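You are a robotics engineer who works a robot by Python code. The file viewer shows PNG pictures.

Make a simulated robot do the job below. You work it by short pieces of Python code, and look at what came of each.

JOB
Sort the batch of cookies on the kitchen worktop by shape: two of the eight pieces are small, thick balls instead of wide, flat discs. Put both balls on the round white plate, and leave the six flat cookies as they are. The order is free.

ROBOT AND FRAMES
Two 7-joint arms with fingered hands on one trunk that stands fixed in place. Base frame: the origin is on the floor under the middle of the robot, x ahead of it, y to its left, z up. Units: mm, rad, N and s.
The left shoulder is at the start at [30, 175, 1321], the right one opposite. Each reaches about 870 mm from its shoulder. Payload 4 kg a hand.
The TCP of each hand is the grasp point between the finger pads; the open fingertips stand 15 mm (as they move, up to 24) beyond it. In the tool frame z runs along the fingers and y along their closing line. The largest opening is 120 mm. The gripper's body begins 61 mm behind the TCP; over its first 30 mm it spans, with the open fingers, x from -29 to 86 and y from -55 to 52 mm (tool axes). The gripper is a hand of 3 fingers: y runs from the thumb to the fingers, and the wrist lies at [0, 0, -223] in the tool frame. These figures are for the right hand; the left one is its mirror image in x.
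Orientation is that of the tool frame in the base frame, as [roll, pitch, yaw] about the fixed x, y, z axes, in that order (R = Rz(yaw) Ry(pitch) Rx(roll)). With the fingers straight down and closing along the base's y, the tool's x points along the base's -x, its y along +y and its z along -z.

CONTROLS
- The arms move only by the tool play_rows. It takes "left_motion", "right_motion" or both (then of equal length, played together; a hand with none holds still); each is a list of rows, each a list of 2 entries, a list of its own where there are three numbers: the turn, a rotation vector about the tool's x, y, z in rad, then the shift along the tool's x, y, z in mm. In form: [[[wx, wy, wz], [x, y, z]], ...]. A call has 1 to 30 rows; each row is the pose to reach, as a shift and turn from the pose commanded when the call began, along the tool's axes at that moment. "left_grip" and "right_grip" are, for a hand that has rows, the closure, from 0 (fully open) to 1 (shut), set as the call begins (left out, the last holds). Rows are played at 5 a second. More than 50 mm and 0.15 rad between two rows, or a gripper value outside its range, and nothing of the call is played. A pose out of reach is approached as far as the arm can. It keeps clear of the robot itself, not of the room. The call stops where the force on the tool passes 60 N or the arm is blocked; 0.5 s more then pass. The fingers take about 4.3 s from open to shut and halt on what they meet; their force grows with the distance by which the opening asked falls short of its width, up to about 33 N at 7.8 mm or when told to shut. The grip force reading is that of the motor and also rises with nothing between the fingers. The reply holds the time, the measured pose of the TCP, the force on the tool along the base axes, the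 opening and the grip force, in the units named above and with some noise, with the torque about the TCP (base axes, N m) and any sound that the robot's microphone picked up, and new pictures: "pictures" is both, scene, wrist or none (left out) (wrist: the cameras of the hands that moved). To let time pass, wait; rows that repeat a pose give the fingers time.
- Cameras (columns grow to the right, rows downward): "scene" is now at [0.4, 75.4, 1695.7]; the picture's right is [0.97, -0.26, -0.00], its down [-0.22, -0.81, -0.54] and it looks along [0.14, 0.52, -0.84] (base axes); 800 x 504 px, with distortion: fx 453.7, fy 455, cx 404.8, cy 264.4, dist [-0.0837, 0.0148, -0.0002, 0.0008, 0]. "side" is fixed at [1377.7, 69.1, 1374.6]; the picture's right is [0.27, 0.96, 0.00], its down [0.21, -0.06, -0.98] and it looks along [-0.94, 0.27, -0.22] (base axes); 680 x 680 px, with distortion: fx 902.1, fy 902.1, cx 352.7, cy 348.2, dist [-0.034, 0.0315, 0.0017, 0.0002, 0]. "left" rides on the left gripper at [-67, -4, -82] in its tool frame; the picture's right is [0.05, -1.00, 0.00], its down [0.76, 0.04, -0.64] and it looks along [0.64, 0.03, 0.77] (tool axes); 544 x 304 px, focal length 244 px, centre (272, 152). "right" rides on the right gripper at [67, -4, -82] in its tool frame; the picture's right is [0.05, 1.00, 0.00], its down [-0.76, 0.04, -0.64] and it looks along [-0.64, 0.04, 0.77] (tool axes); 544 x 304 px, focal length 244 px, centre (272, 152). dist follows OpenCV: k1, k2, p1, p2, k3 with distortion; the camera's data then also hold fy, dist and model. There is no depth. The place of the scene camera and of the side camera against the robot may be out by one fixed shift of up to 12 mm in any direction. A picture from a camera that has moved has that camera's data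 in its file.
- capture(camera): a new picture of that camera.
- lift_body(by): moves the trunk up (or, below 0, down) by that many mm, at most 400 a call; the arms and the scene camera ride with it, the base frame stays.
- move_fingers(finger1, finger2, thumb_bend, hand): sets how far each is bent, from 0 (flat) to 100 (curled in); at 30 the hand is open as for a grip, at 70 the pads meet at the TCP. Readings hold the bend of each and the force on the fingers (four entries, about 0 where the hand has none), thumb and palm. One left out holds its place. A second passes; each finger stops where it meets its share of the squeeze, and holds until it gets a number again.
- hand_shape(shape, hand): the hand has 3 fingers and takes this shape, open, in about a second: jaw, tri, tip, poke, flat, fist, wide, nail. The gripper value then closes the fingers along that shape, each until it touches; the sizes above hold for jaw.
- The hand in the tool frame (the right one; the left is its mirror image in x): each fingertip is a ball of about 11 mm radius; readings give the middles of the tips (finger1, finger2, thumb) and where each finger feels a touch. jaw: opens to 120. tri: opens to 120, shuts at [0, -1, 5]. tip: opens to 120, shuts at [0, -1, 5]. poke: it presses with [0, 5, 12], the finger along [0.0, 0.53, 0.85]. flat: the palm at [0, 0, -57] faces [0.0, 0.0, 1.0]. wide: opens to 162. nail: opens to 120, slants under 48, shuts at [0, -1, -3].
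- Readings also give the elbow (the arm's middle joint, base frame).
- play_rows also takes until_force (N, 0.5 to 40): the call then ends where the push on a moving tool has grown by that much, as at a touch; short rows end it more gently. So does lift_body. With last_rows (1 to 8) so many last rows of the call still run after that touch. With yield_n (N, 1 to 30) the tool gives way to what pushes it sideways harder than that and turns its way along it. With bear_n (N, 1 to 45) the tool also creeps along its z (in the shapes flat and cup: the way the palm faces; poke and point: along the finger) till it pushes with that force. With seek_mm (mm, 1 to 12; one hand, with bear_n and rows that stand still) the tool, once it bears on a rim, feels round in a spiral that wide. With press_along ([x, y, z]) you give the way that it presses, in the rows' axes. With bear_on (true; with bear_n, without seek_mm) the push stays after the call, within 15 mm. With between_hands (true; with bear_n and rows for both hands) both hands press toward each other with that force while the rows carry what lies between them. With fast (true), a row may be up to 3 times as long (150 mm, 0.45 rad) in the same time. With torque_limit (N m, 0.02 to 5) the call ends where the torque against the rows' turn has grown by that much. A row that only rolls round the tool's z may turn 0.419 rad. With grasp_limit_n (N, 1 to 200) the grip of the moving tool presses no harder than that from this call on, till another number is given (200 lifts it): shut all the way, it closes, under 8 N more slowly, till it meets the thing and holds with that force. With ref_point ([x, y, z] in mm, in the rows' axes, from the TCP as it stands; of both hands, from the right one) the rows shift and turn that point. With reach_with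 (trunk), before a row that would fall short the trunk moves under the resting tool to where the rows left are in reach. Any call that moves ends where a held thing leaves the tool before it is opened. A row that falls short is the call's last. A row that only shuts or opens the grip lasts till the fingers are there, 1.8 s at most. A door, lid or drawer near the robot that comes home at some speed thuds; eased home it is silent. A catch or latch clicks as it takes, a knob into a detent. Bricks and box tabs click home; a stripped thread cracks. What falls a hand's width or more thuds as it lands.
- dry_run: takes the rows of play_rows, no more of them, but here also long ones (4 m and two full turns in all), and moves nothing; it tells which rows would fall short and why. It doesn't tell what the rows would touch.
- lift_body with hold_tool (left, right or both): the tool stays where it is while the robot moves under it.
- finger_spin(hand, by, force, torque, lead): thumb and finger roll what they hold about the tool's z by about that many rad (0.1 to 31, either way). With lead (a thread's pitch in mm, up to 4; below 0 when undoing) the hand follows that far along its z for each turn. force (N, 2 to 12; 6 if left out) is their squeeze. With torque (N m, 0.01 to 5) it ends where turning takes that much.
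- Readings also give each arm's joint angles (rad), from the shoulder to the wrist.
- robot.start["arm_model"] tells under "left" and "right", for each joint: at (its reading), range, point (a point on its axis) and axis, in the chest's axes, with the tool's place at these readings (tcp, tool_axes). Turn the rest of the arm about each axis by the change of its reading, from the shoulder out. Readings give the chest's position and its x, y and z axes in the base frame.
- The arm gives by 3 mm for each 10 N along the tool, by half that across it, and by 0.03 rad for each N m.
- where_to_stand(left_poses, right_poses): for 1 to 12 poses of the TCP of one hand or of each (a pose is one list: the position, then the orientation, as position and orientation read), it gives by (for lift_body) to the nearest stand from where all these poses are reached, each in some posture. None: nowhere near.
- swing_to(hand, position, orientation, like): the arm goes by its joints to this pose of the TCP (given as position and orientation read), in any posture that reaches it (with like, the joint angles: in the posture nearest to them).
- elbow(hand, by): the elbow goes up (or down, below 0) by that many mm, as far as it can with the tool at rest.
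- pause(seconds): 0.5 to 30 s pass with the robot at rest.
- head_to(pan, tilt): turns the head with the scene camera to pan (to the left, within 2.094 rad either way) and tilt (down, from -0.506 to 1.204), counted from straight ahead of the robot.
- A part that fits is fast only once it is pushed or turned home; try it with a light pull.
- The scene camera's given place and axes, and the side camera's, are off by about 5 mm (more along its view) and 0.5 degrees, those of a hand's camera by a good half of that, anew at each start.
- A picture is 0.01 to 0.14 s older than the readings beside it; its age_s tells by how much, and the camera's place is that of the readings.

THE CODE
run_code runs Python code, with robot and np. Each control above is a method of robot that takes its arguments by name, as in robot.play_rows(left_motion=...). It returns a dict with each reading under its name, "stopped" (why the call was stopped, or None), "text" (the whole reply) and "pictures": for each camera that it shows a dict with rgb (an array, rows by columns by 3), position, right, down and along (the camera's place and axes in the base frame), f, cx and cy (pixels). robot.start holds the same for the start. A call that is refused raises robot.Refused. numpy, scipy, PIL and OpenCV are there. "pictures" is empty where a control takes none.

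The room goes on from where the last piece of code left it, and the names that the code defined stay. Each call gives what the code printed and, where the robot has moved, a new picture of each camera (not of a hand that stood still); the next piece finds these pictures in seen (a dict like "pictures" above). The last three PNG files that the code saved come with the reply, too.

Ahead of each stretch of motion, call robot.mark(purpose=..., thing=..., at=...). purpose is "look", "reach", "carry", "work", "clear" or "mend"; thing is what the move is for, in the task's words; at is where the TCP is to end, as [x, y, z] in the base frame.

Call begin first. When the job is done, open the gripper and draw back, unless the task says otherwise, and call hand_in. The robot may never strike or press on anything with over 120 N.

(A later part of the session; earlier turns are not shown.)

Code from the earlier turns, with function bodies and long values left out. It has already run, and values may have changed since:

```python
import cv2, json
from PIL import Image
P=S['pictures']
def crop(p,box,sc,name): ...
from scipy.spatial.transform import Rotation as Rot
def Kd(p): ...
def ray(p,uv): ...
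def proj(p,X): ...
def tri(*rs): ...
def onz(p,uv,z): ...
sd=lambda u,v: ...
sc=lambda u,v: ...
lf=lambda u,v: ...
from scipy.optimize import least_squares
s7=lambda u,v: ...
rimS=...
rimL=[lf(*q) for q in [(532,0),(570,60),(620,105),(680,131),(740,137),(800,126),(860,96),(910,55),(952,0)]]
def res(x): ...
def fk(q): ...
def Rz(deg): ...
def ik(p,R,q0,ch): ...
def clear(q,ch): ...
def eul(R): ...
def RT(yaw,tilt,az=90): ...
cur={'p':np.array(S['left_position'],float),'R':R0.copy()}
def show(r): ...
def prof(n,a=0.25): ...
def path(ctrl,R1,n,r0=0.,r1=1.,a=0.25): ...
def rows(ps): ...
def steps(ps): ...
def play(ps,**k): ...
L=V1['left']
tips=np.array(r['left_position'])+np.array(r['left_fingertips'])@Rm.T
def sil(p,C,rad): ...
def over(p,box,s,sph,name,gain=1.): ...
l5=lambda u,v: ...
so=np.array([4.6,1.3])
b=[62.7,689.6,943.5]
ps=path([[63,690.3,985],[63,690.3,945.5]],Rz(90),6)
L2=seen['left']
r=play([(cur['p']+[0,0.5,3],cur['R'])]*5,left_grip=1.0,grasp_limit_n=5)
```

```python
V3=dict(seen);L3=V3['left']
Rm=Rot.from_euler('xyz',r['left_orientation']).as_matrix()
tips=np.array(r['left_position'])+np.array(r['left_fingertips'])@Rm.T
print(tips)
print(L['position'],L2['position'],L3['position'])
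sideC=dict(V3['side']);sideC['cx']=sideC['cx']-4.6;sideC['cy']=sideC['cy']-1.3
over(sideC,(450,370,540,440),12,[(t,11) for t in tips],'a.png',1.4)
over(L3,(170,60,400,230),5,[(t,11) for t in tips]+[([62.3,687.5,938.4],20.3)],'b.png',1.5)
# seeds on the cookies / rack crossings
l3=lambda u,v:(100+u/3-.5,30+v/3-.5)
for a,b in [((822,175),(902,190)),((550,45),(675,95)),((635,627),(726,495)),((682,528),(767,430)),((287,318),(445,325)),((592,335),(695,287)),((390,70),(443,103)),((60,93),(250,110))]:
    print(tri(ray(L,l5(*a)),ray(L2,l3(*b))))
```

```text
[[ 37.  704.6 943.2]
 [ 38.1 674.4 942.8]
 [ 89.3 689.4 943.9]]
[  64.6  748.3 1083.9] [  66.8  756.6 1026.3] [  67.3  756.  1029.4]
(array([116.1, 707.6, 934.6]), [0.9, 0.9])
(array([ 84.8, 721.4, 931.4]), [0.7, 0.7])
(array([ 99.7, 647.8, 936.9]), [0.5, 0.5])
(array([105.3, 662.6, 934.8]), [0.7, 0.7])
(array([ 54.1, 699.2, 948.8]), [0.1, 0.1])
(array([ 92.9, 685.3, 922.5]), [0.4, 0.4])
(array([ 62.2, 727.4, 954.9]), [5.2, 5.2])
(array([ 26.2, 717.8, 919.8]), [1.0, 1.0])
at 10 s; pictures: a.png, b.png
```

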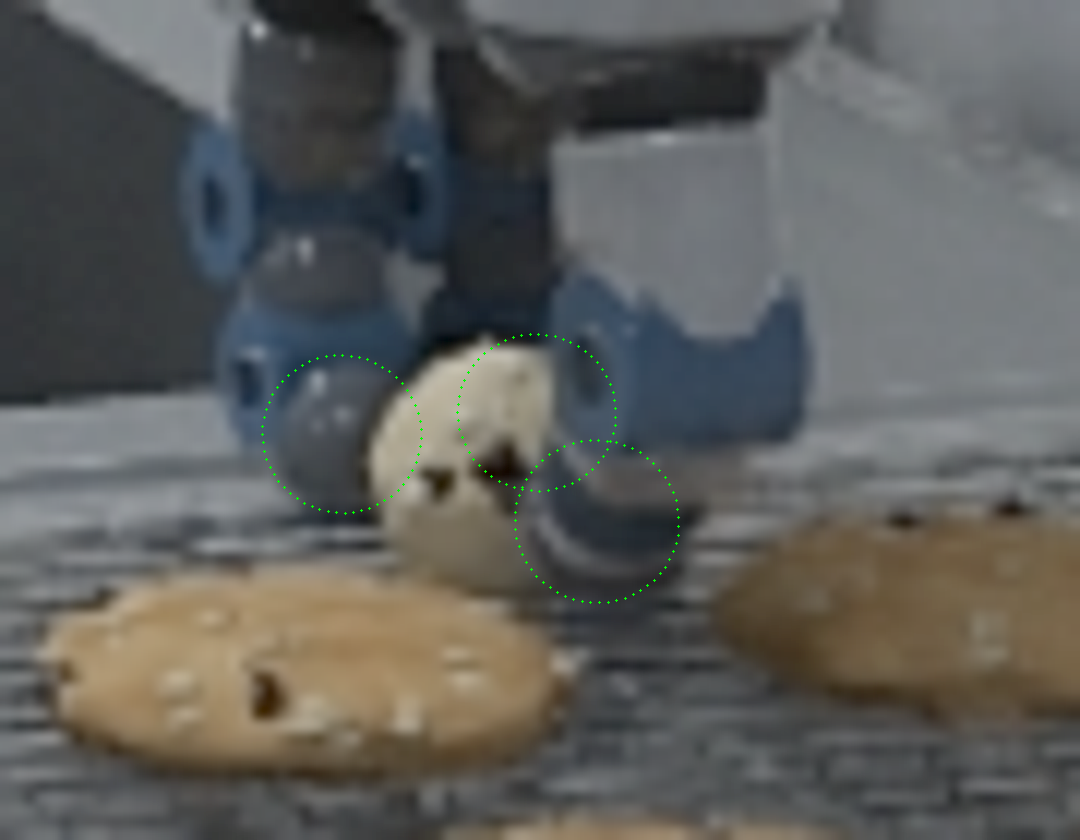

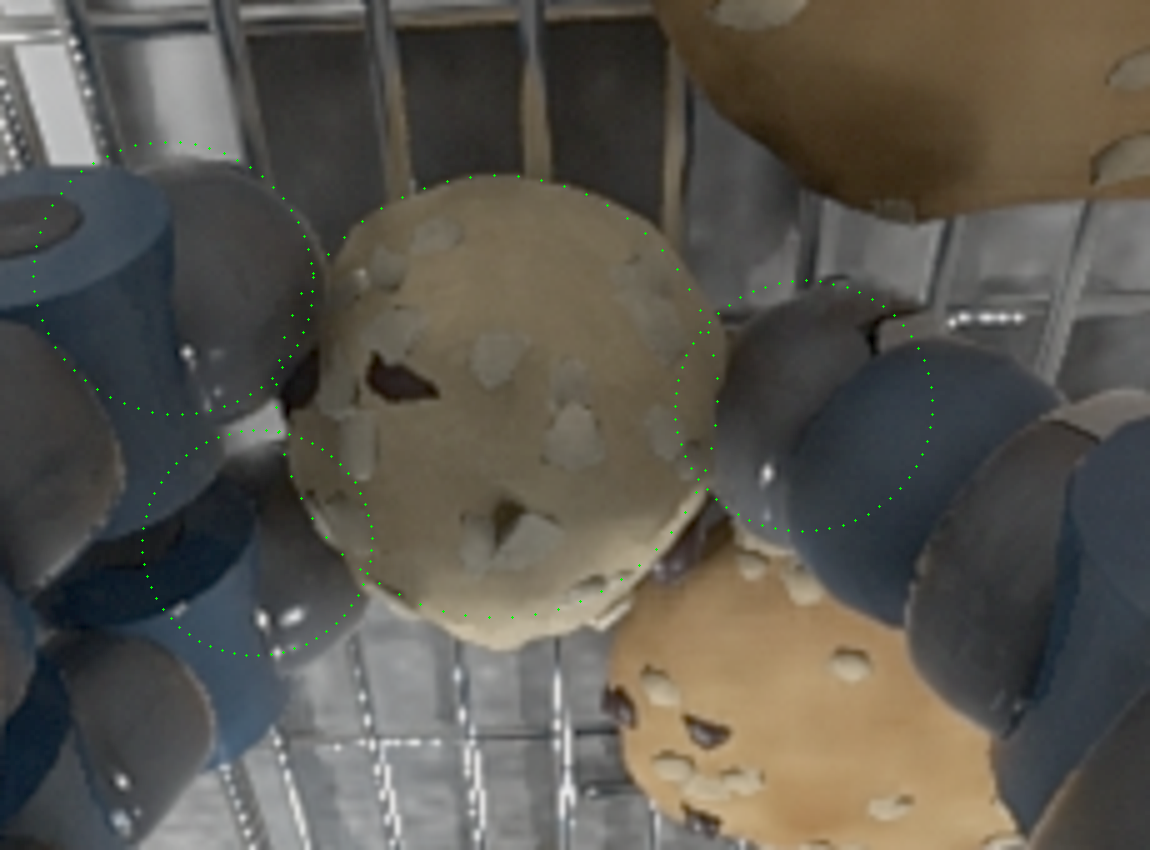

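```python
sC=dict(P['side']);sC['cx']-=4.6;sC['cy']-=1.3
def hc(p):
    q=dict(p);q['cx']=p['cx']+2;q['cy']=p['cy']+2;return q
def res(x):
    return [np.linalg.norm(onz(sC,u,x[2])[:2]-x[:2])-x[3] for u in rimS]+[np.linalg.norm(onz(hc(P['left']),u,x[2])[:2]-x[:2])-x[3] for u in rimL]+[np.linalg.norm(onz(hc(L),u,x[2])[:2]-x[:2])-x[3] for u in [(237,260),(250,234),(280,220),(315,216),(350,219),(380,231)]]
rr=least_squares(res,[100,420,930,100]);print('plate',rr.x,np.array(rr.fun))
Sc=V3['scene']
crop(Sc,(455,90,565,200),9,'a.png')
crop(L,(225,195,405,300),6,'b.png')
print(tri(ray(sC,sd(971,476)),ray(P['scene'],sc(481,283)),ray(Sc,(510,129.5))))
cA=[(322,410),(340,370),(380,342),(430,348),(470,372),(490,405),(485,445),(455,475),(410,483),(360,465),(332,440)]
cB=[(250,230),(270,198),(320,183),(370,197),(405,220),(409,260),(385,295),(335,309),(290,300),(258,270)]
E=np.array([onz(P['scene'],sc(*u),931) for u in cA+cB]);b2=onz(P['scene'],sc(481,283),941.5);print(b2)
def dens(E): return np.concatenate([np.linspace(a,b,10) for a,b in zip(E,np.roll(E,1,0))])
ED=np.r_[dens(E[:len(cA)]),dens(E[len(cA):])][:,:2]
for y in list(range(-100,11,10))+[80,90]:
    R=Rz(y);T=b2+np.array([[-15,39,0],[15,39,0],[0,-41,0]])@R.T
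    print(y,[round(float(np.linalg.norm(ED-t[:2],axis=1).min()),1) for t in T])
```

```text
plate [101.  431.3 930.2  98.7] [ 2.   2.9 -0.6  1.7  2.8 -0.2 -0.9  0.1  0.2 -0.5 -1.1 -0.   0.8  0.8
 -0.5 -0.2 -1.7 -1.2 -1.4 -2.6 -3.3 -3.1 -2.4 -0.9 -0.2  2.1  4.3  4.2
  0.9 -0.7 -1.1]
(array([375.5, 691.9, 940.7]), [1.7, 1.8, 1.0])
[373.4 689.5 941.5]
-100 [57.2, 66.4, 5.6]
-90 [62.5, 62.4, 12.5]
-80 [67.3, 57.5, 9.6]
-70 [70.5, 51.8, 4.1]
-60 [67.1, 45.3, 0.7]
-50 [63.3, 38.4, 3.2]
-40 [58.6, 31.2, 2.1]
-30 [53.0, 23.9, 0.9]
-20 [46.7, 16.8, 4.7]
-10 [39.9, 10.0, 11.4]
0 [32.7, 3.9, 18.4]
10 [25.4, 1.5, 25.6]
80 [3.8, 8.6, 67.2]
90 [1.5, 3.0, 69.4]
at 10 s; pictures: a.png, b.png
```

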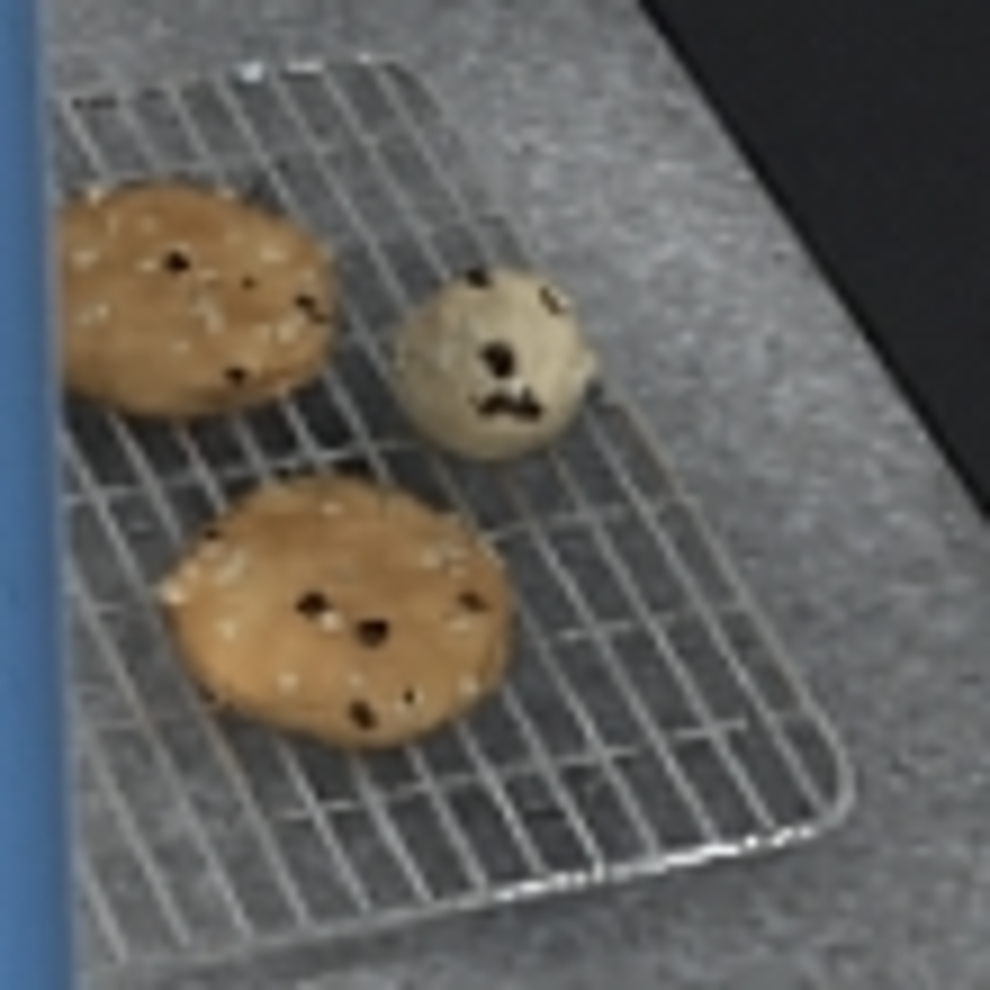

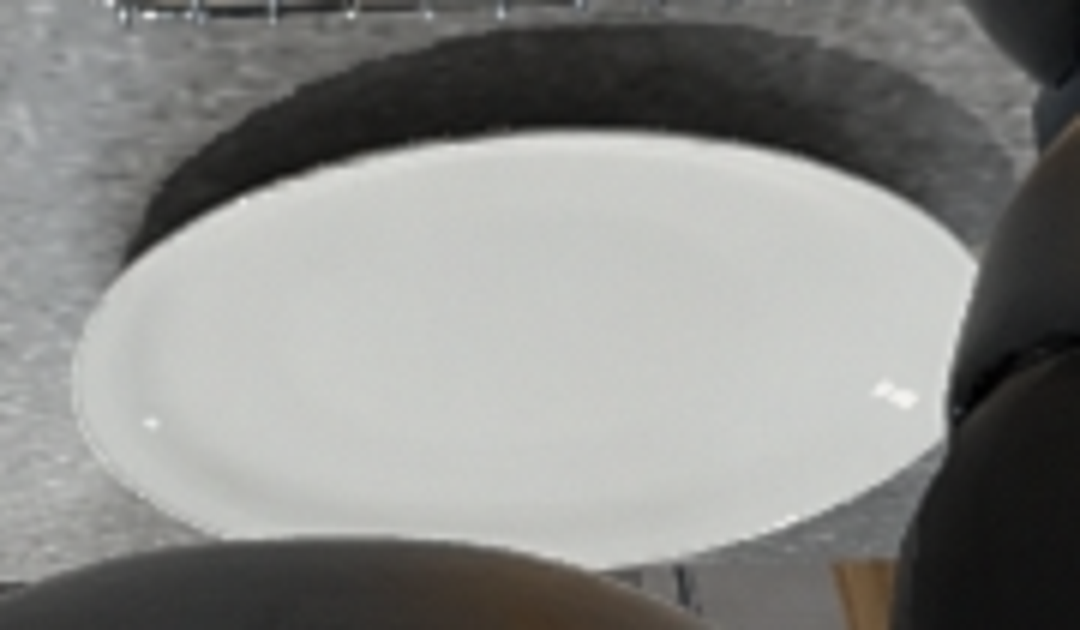

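```python
robot.mark(purpose='carry',thing='cookie ball near the sink',at=[73,440,941])
p0=cur['p'].copy()
r=play(path([p0+[0,0,26]],cur['R'],4,a=0.5));show(r)
ff=r['left_finger forces']
if not r['stopped'] and r['left_grip_width']>24 and ff[4]>1.5:
    ps=path([p0+[0,-40,62],[73,455,1010],[73,441,958]],Rz(15),14);print(steps(ps))
    d=robot.dry_run(left_motion=rows(ps+[(np.array([73,441,935.]),Rz(15))]));print(d['text'])
    if 'every row is in reach' in d['text']:
        r=play(ps);show(r)
```

```text
stopped None
t 11.4
left_position [62.5, 690.5, 974.2]
left_orientation [-3.138, 0.0, -1.572]
left_ft_force [-0.3, -0.3, -0.1]
left_grip_width 29.2
left_grasp_force 3.3
left_finger forces [1.5, 1.3, 0.0, 0.1, 2.7, 0.1]
left_fingertips [[-15.8, 24.9, 5.3], [16.4, 24.4, 5.2], [0.0, -26.0, 3.2]]
left_joint angles [1.11, 0.487, -0.562, 1.499, 0.33, 0.887, 1.401]
left_elbow [96.1, 430.2, 1365.3]
chest position [0.3, 0.7, 1161.1]
left_touch: [[-10.6, 18.2, 7.6], [11.1, 17.6, 7.0], [-0.1, -16.2, 6.4]]
(np.float64(25.462683462004218), 0.12466637514245245)
every row is in reach
left fingertips at the last pose, as now bent (base frame): [[81.0, 469.0, 930.0], [51.0, 461.0, 930.0], [79.0, 415.0, 932.0]]
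stopped None
t 14.6
left_position [72.7, 440.5, 959.5]
left_orientation [3.14, 0.001, -2.882]
left_ft_force [0.4, 0.3, -0.6]
left_grip_width 28.4
left_grasp_force 3.6
left_finger forces [1.7, 1.9, 0.0, 0.1, 2.6, 0.1]
left_fingertips [[-15.1, 24.6, 5.0], [15.2, 25.5, 5.0], [0.0, -26.0, 3.2]]
left_joint angles [0.904, -0.009, -0.49, 2.506, -0.213, 0.304, 0.63]
left_elbow [34.4, 318.4, 1465.8]
chest position [0.2, 0.5, 1161.1]
left_touch: [[-10.5, 17.4, 8.3], [9.9, 18.6, 8.2], [-0.7, -15.7, 6.7]]
at 15 s; pictures: scene, left, side
```

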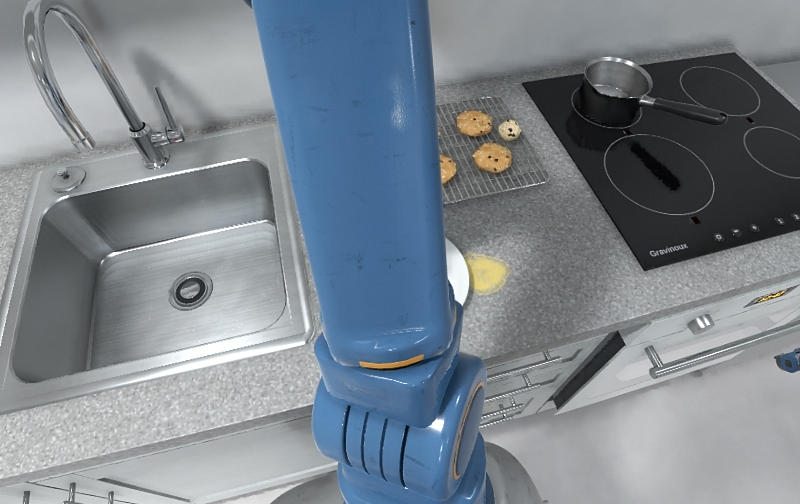

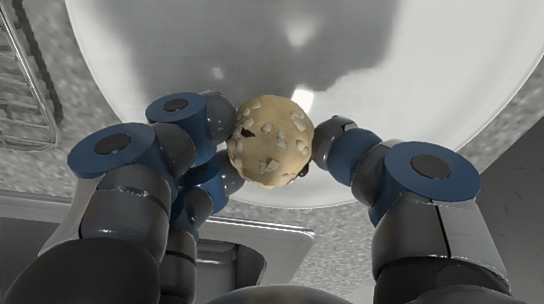

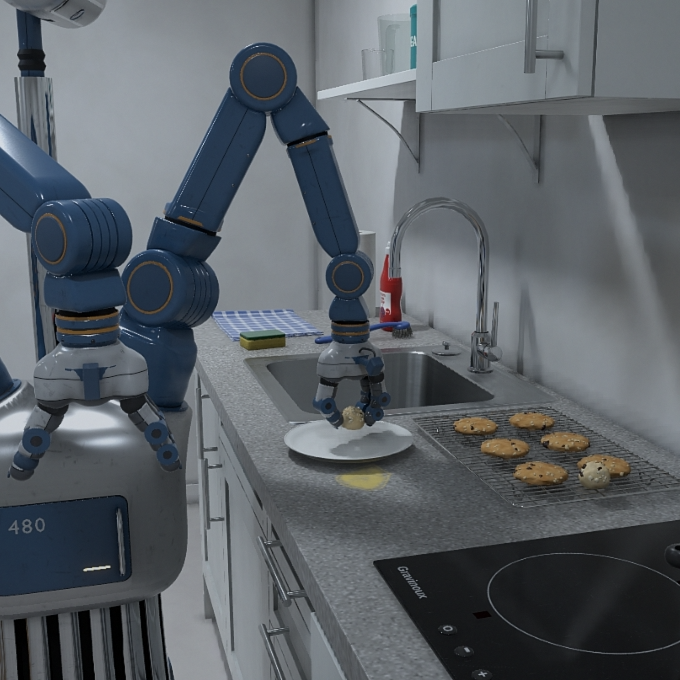

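```python
robot.mark(purpose='carry',thing='cookie ball near the sink',at=[73,441,940])
ps=[(np.array([73,441,z],float),Rz(15)) for z in (954,950,947,945,943.5,942,940.5,939,937.5,936,934.5)]
r=play(ps,until_force=1.5);show(r)
crop(robot.capture(camera='side')['pictures']['side'],(270,370,430,480),7,'a.png')
```

```text
stopped stopped in row 11 (left hand): the force on the tool changed by as much as was asked; the commanded pose now lies on the row's line, as far along as the tool got
t 17.5
left_position [71.6, 441.9, 936.0]
left_orientation [3.14, 0.002, -2.88]
left_ft_force [-0.5, 0.4, 0.6]
left_grip_width 28.5
left_grasp_force 5.0
left_finger forces [3.3, 1.9, 0.0, 0.0, 4.1, 0.1]
left_fingertips [[-15.0, 24.9, 3.7], [15.3, 24.9, 4.2], [0.0, -26.0, 3.2]]
left_joint angles [0.942, 0.082, -0.476, 2.508, -0.077, 0.215, 0.496]
left_elbow [49.9, 341.6, 1449.3]
chest position [0.3, 0.5, 1161.1]
left_touch: [[-9.4, 18.1, 7.2], [10.0, 17.9, 6.4], [0.0, -17.6, 7.2]]
at 18 s; pictures: scene, left, side, a.png
```

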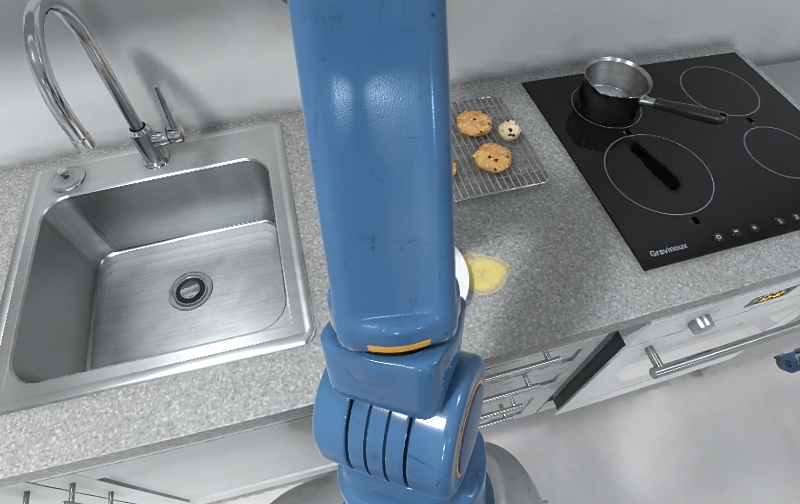

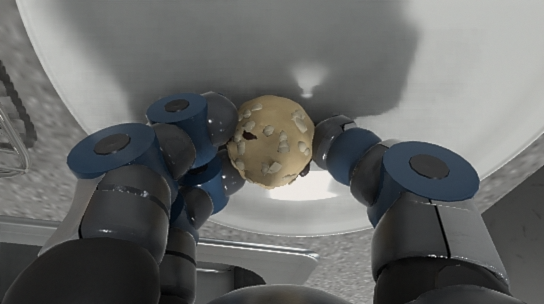

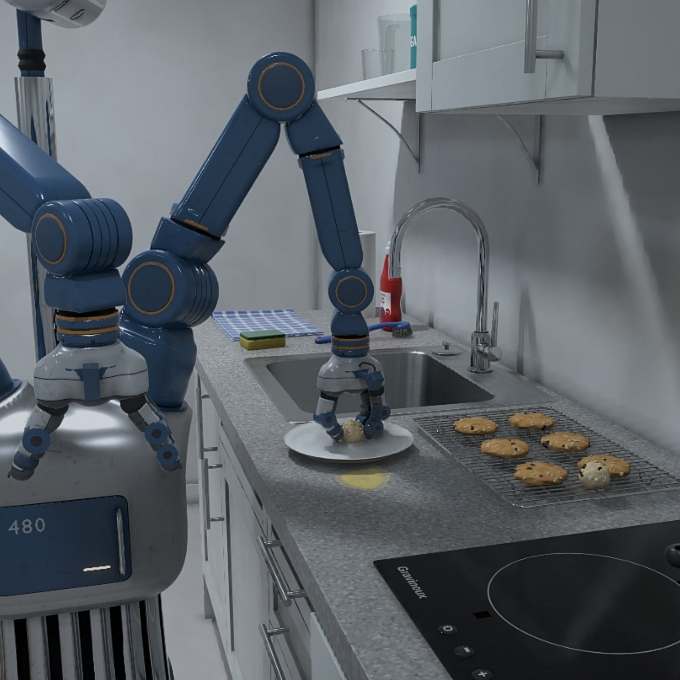

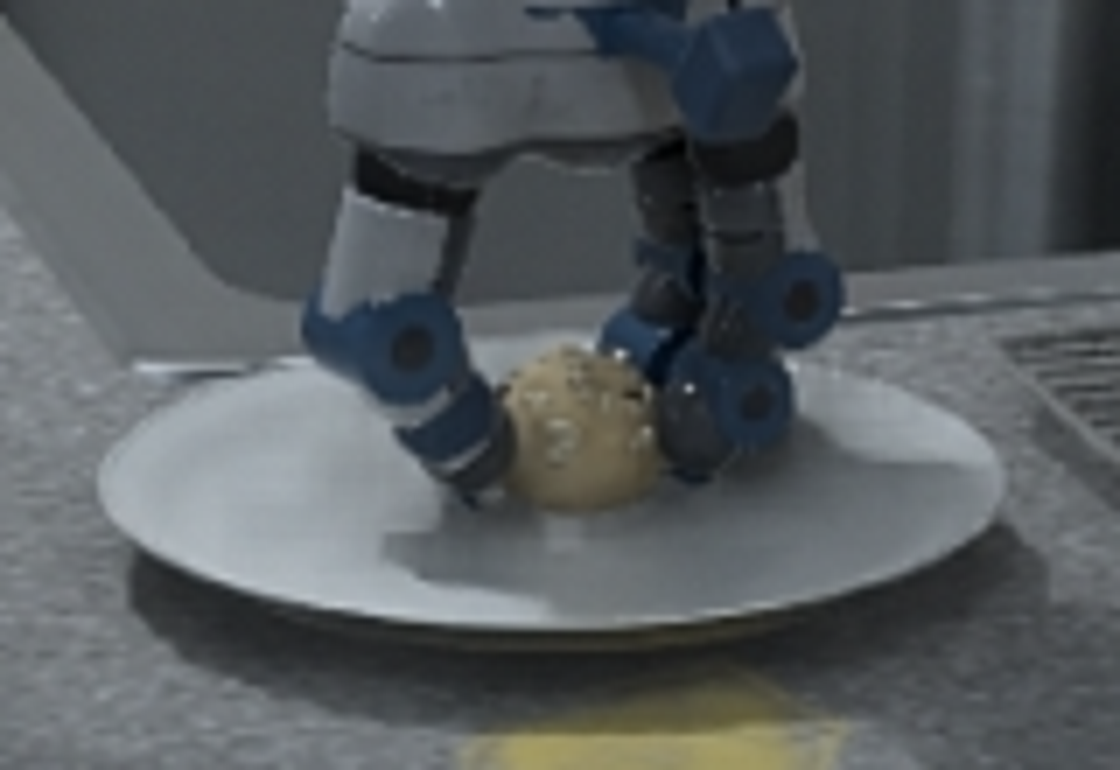

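```python
def plan2(Rg,hover):
    sv=dict(cur);p0=cur['p'].copy()
    pre=[(p0+[0,0,h],cur['R']) for h in (0.5,1.2,2.5,5,10)]
    cur['p']=pre[-1][0]
    ps=path([p0+[0,0,95],p0+[40,20,75],hover+[-20,-20,25],hover],Rg,18,r0=0.12,a=0.35)
    cur.update(sv);return pre+ps
for t in (0,5):
    Rg=RT(-11,t,30)
    ps=plan2(Rg,np.array([374,691,992.]));print(t,steps(ps))
    print(robot.dry_run(left_motion=rows(ps+[(np.array([374,693,970.]),Rg),(np.array([376,695,947.]),Rg)]))['text'])
print(np.array([p for p,_ in ps]))
```

```text
0 (np.float64(36.92526045285061), 0.0440547344056651)
every row is in reach
left fingertips at the last pose, as now bent (base frame): [[396.0, 715.0, 942.0], [367.0, 721.0, 942.0], [372.0, 668.0, 943.0]]
5 (np.float64(36.92526045285061), 0.04480232092452339)
every row is in reach
left fingertips at the last pose, as now bent (base frame): [[397.0, 716.0, 944.0], [367.0, 721.0, 942.0], [372.0, 668.0, 942.0]]
[[  71.6  441.9  936.5]
 [  71.6  441.9  937.2]
 [  71.6  441.9  938.5]
 [  71.6  441.9  941. ]
 [  71.6  441.9  946. ]
 [  71.6  441.9  949. ]
 [  72.   442.1  957.8]
 [  74.1  443.4  972.3]
 [  82.6  449.2  989.8]
 [ 101.2  462.9 1002.2]
 [ 126.2  482.2 1008.6]
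 [ 154.8  505.  1011.4]
 [ 183.5  528.3 1012.4]
 [ 212.   551.8 1012.2]
 [ 240.3  575.4 1011.4]
 [ 268.5  599.2 1010. ]
 [ 296.4  622.9 1008.1]
 [ 320.7  643.8 1005.7]
 [ 340.5  661.  1003. ]
 [ 355.7  674.4 1000. ]
 [ 366.3  683.8  996.8]
 [ 372.3  689.4  993.6]
 [ 374.   691.   992. ]]
at 18 s; pictures: scene, side
```

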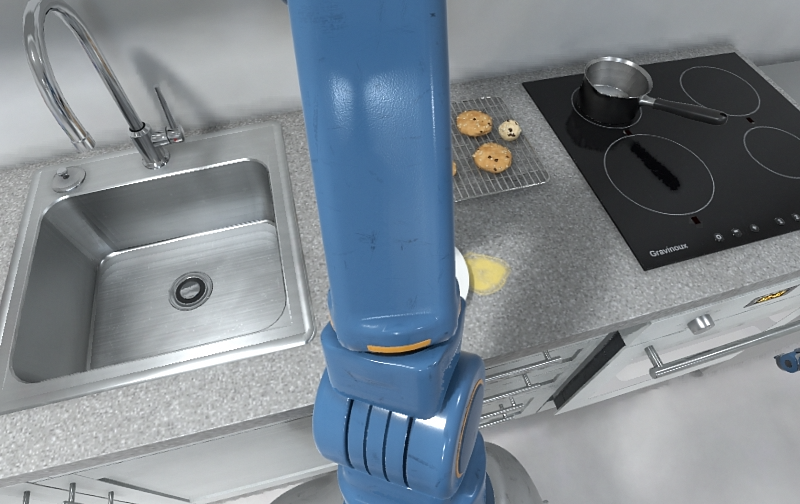

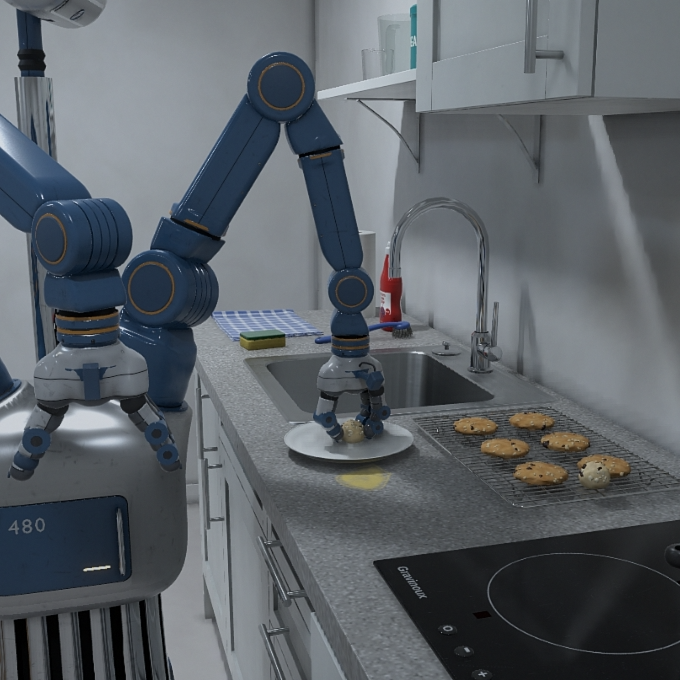

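```python
p0=cur['p'].copy()
robot.mark(purpose='clear',thing='first cookie ball on the plate',at=(p0+[0,0,5]).tolist())
r=play([(p0+[0,0,h],cur['R']) for h in (0.5,1.2,2.5,5)],left_grip=0.56);show(r)
if not r['stopped'] and r['left_grip_width']>42:
    hover=np.array([374,691,992.])
    robot.mark(purpose='reach',thing='cookie ball near the hob',at=hover.tolist())
    ps=path([p0+[0,0,95],p0+[40,20,65],hover+[-20,-20,20],hover],Rz(-11),17,r0=0.12,a=0.35);print(steps(ps))
    r=play(ps);show(r)
```

```text
stopped None
t 19.7
left_position [72.1, 440.9, 941.0]
left_orientation [-3.141, 0.001, -2.88]
left_ft_force [-0.3, 1.2, -1.0]
left_grip_width 51.8
left_grasp_force 0.2
left_finger forces [0.0, 0.0, 0.1, 0.0, 0.0, 0.1]
left_fingertips [[-15.4, 37.1, 5.0], [15.8, 35.9, 4.8], [-0.2, -38.7, 3.7]]
left_joint angles [0.923, 0.063, -0.49, 2.508, -0.113, 0.234, 0.532]
left_elbow [51.1, 335.8, 1452.6]
chest position [0.2, 0.5, 1161.1]
(np.float64(39.10999414082356), 0.046646189370704284)
stopped None
t 23.6
left_position [374.4, 689.5, 988.9]
left_orientation [-3.135, -0.005, 2.953]
left_ft_force [0.5, 1.1, -0.4]
left_grip_width 51.8
left_grasp_force 0.1
left_finger forces [0.0, 0.0, 0.0, 0.0, 0.0, 0.1]
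left_fingertips [[-15.4, 37.1, 5.0], [15.8, 35.9, 4.8], [-0.2, -38.7, 3.7]]
left_joint angles [0.85, 0.85, -0.225, 0.749, -0.028, 1.269, 0.414]
left_elbow [205.6, 437.7, 1270.2]
chest position [0.4, 0.5, 1161.1]
at 24 s; pictures: scene, left, side
```

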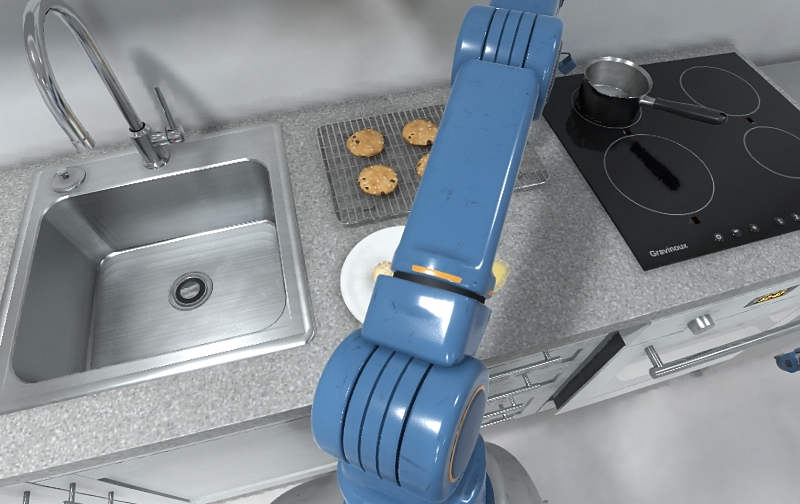

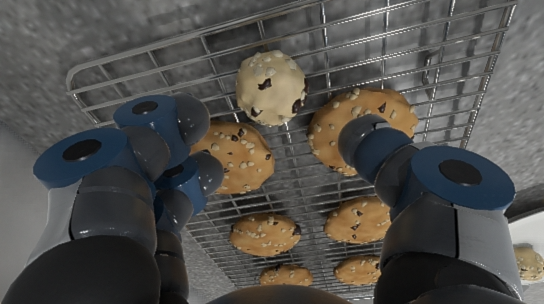

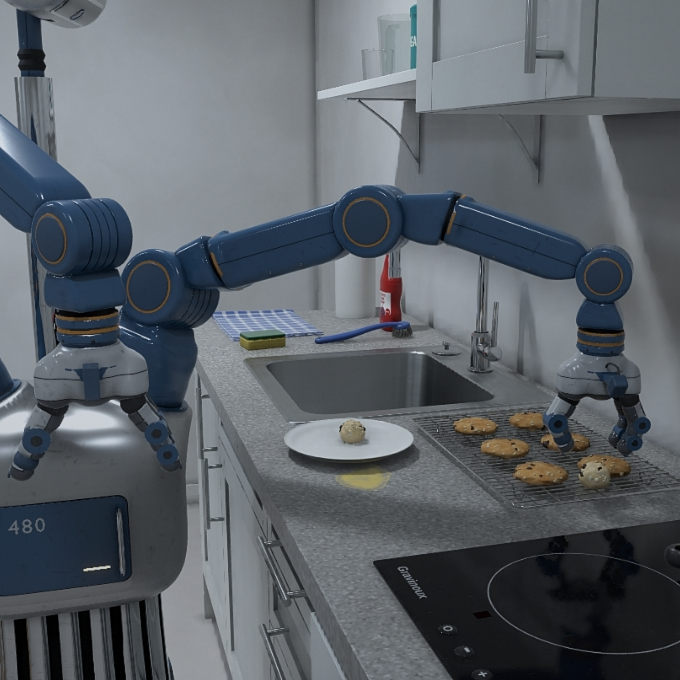

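```python
V4=dict(seen);L4=V4['left']
Rm=Rot.from_euler('xyz',r['left_orientation']).as_matrix()
tips=np.array(r['left_position'])+np.array(r['left_fingertips'])@Rm.T
print(Rm.T@(L4['position']-np.array(r['left_position'])))
L4c=dict(L4);L4c['cx']+=2;L4c['cy']+=4
s4=dict(V4['side']);s4['cx']-=5.2;s4['cy']-=1.5
b2,e=tri(ray(L4c,(271,88)),ray(s4,sd(971,476)));print(b2,e)
over(L4c,(130,20,430,230),4,[(t,11) for t in tips]+[(b2,20)],'a.png',1.4)
over(s4,(510,400,670,510),7,[(t,11) for t in tips]+[(b2,20)],'b.png',1.4)
print('ball1',tri(ray(s4,(353,431)),ray(V4['scene'],(386,274))))
```

```text
[-68.2  -4.4 -81.4]
[386.  687.5 946. ] [0.2, 0.2]
ball1 (array([ 68. , 446. , 926.2]), [2.8, 2.8])
at 24 s; pictures: a.png, b.png
```

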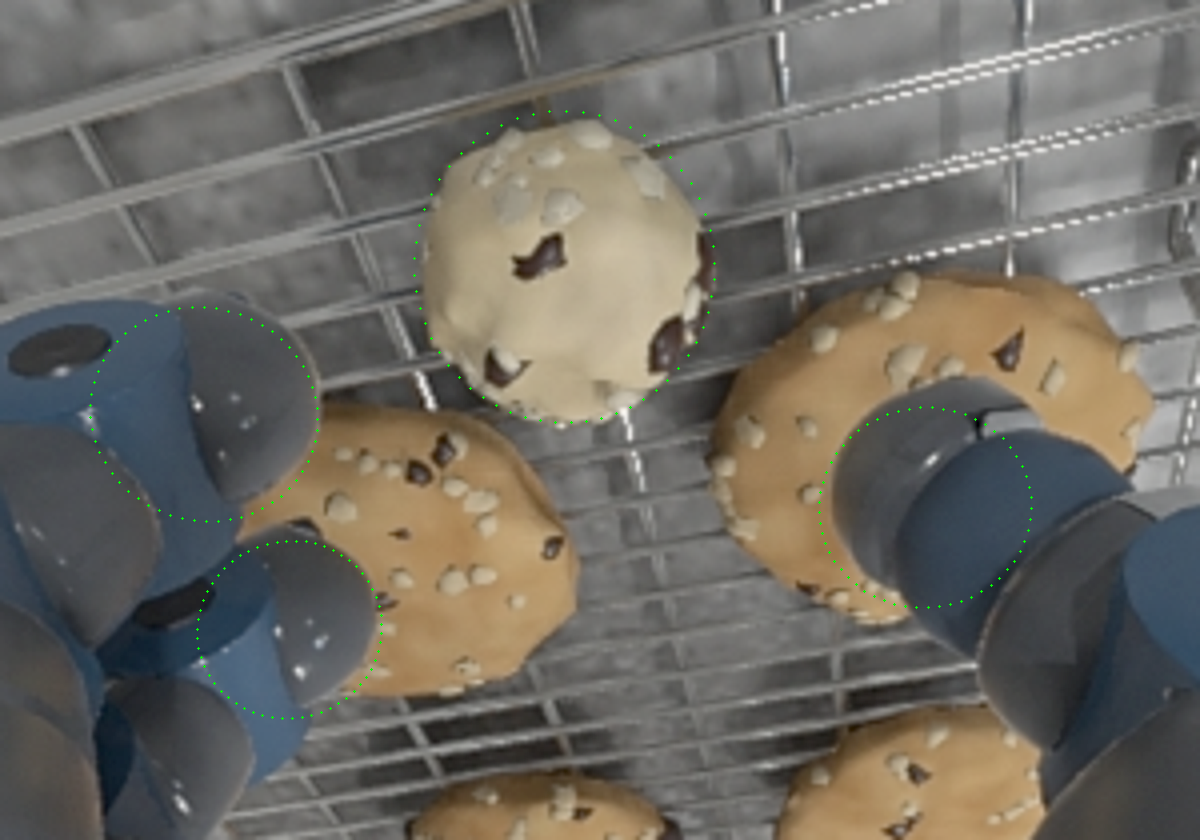

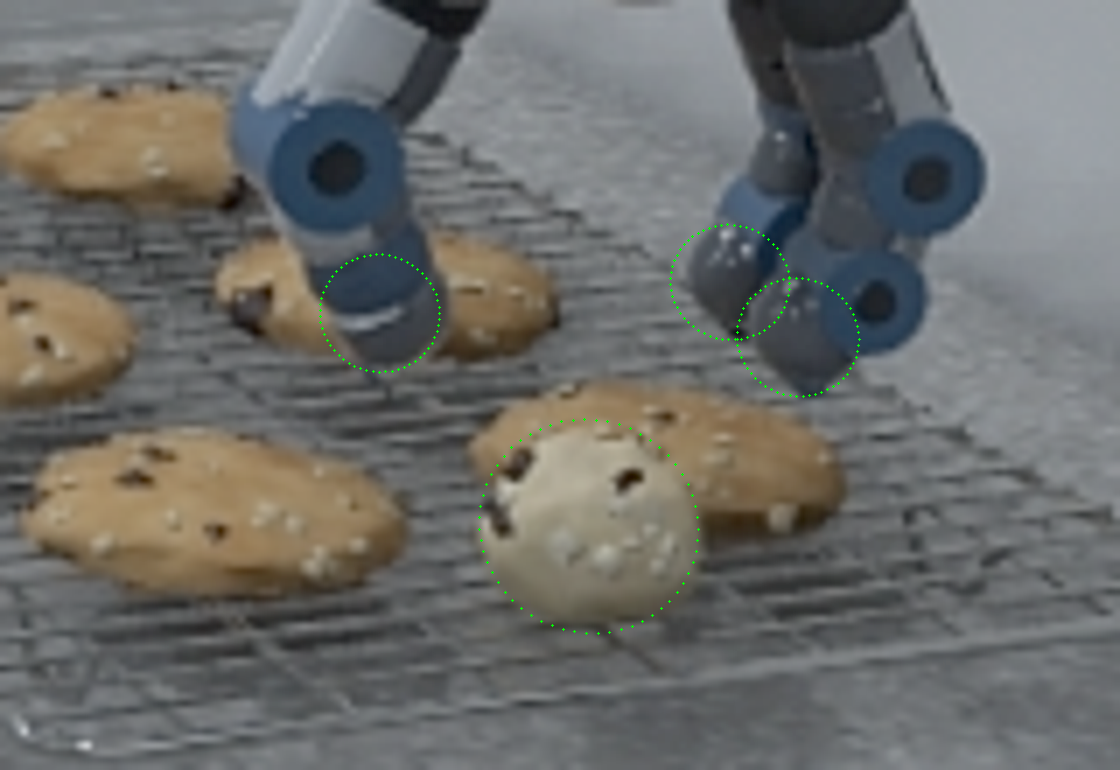

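```python
cs=[robot.capture(camera='left') for _ in range(3)]
cp=np.mean([c['pictures']['left']['position'] for c in cs]+[L4['position']],0)
est=cp-Rm@np.array([-67,-4,-82.]);print(est,[c.get('left_position') for c in cs])
cur['p']=(est*2+np.array(r['left_position']))/3;print(cur['p'])
g=np.array([379,690,947.])
robot.mark(purpose='reach',thing='cookie ball near the hob',at=g.tolist())
r=play(path([g+[0,0,32],g],Rz(-11),5),until_force=3,pictures='wrist');show(r)
crop(r['pictures']['left'],(100,30,460,260),3,'a.png')
if not r['stopped'] and max(r['left_finger forces'])<0.6:
    r=play([(cur['p'],cur['R'])],left_grip=1.0,grasp_limit_n=5);show(r)
```

```text
[375.5 688.8 988.3] [None, None, None]
[375.2 689.1 988.5]
stopped None
t 25.8
left_position [379.7, 689.5, 948.8]
left_orientation [-3.137, -0.003, 2.953]
left_ft_force [0.0, -0.5, 0.2]
left_grip_width 51.8
left_grasp_force 0.0
left_finger forces [0.0, 0.0, 0.0, 0.0, 0.0, 0.0]
left_fingertips [[-15.4, 37.1, 5.0], [15.8, 35.9, 4.8], [-0.2, -38.7, 3.7]]
left_joint angles [0.862, 0.918, -0.222, 0.74, -0.021, 1.208, 0.415]
left_elbow [212.4, 443.1, 1248.5]
chest position [0.4, 0.5, 1161.1]
stopped None
t 27.4
left_position [380.1, 689.5, 948.4]
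left_orientation [-3.137, -0.003, 2.953]
left_ft_force [0.4, 0.2, 0.0]
left_grip_width 26.6
left_grasp_force 5.1
left_finger forces [2.6, 2.5, 0.0, 0.0, 5.3, 0.0]
left_fingertips [[-16.0, 26.1, 5.9], [15.8, 25.0, 5.3], [-0.1, -23.7, 3.4]]
left_joint angles [0.862, 0.918, -0.222, 0.74, -0.021, 1.208, 0.415]
left_elbow [212.4, 443.1, 1248.5]
chest position [0.5, 0.6, 1161.1]
left_touch: [[-10.7, 18.5, 7.9], [10.8, 18.2, 8.5], [-0.6, -15.4, 6.2]]
at 27 s; pictures: scene, left, side, a.png
```

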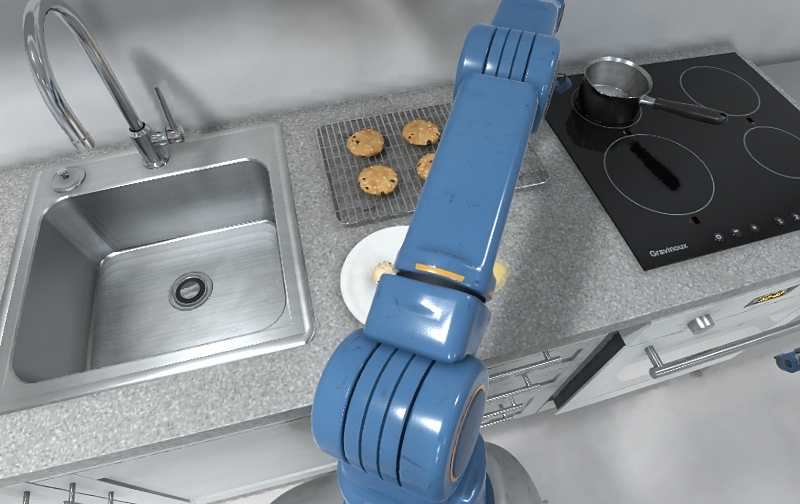

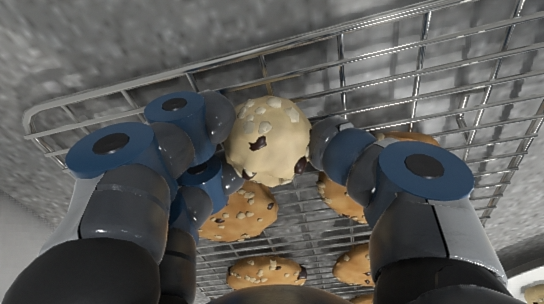

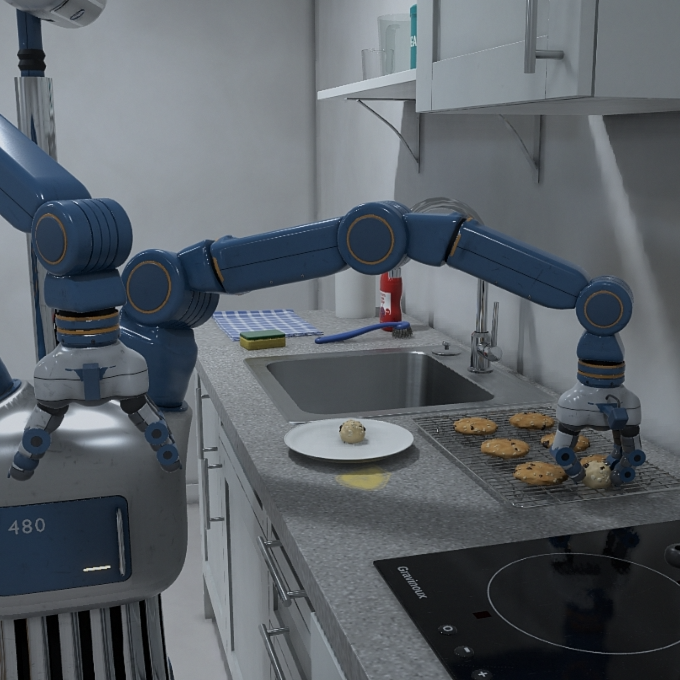

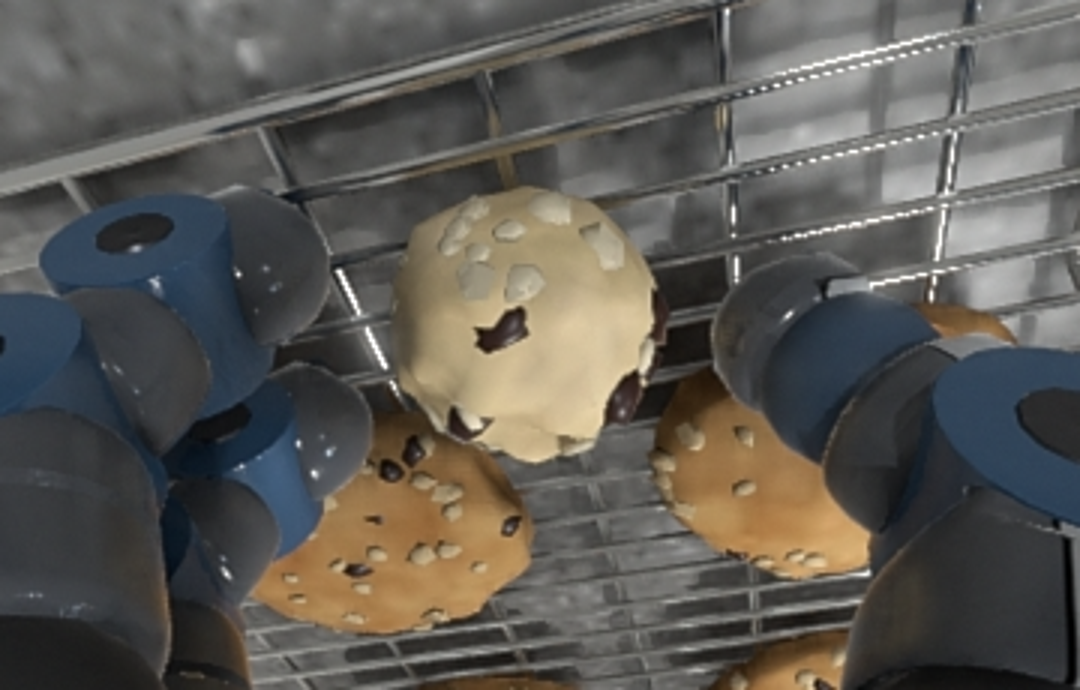

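```python
robot.mark(purpose='carry',thing='cookie ball near the hob',at=[135,434,937])
p0=cur['p'].copy()
held=lambda r:(not r['stopped']) and r['left_grip_width']>23 and r['left_finger forces'][4]>1.5
r=play(path([p0+[0,0,26]],cur['R'],4,a=0.5));show(r)
if held(r):
    ps=path([p0+[-30,-30,60],[145,444,1010],[135,434,954]],Rz(-11),16,a=0.35);print(steps(ps))
    d=robot.dry_run(left_motion=rows(ps+[(np.array([135,434,932.]),Rz(-11))]));print(d['text'])
    if 'every row is in reach' in d['text']:
        r=play(ps);show(r)
        if held(r):
            r=play([(np.array([135,434,z],float),Rz(-11)) for z in (950,946,943,940.5,938.5,937,935.5,934,932.5,931.5)],until_force=1.5);show(r)
crop(robot.capture(camera='side')['pictures']['side'],(270,370,430,480),7,'a.png')
```

```text
stopped stopped in row 4 (left hand): the held thing left the tool; the commanded pose is now the measured one
t 28.5
left_position [379.7, 692.1, 974.7]
left_orientation [-3.137, -0.003, 2.953]
left_ft_force [-0.5, 0.1, -0.5]
left_grip_width 20.4
left_grasp_force 0.2
left_finger forces [0.0, 0.0, 0.0, 0.0, 0.0, 0.1]
left_fingertips [[-15.1, 22.0, 5.6], [14.7, 22.3, 4.1], [-0.3, -18.3, 3.4]]
left_joint angles [0.855, 0.892, -0.225, 0.71, -0.023, 1.264, 0.414]
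left_elbow [206.4, 441.2, 1255.5]
chest position [0.4, 0.5, 1161.1]
at 29 s; pictures: scene, left, side, a.png
```

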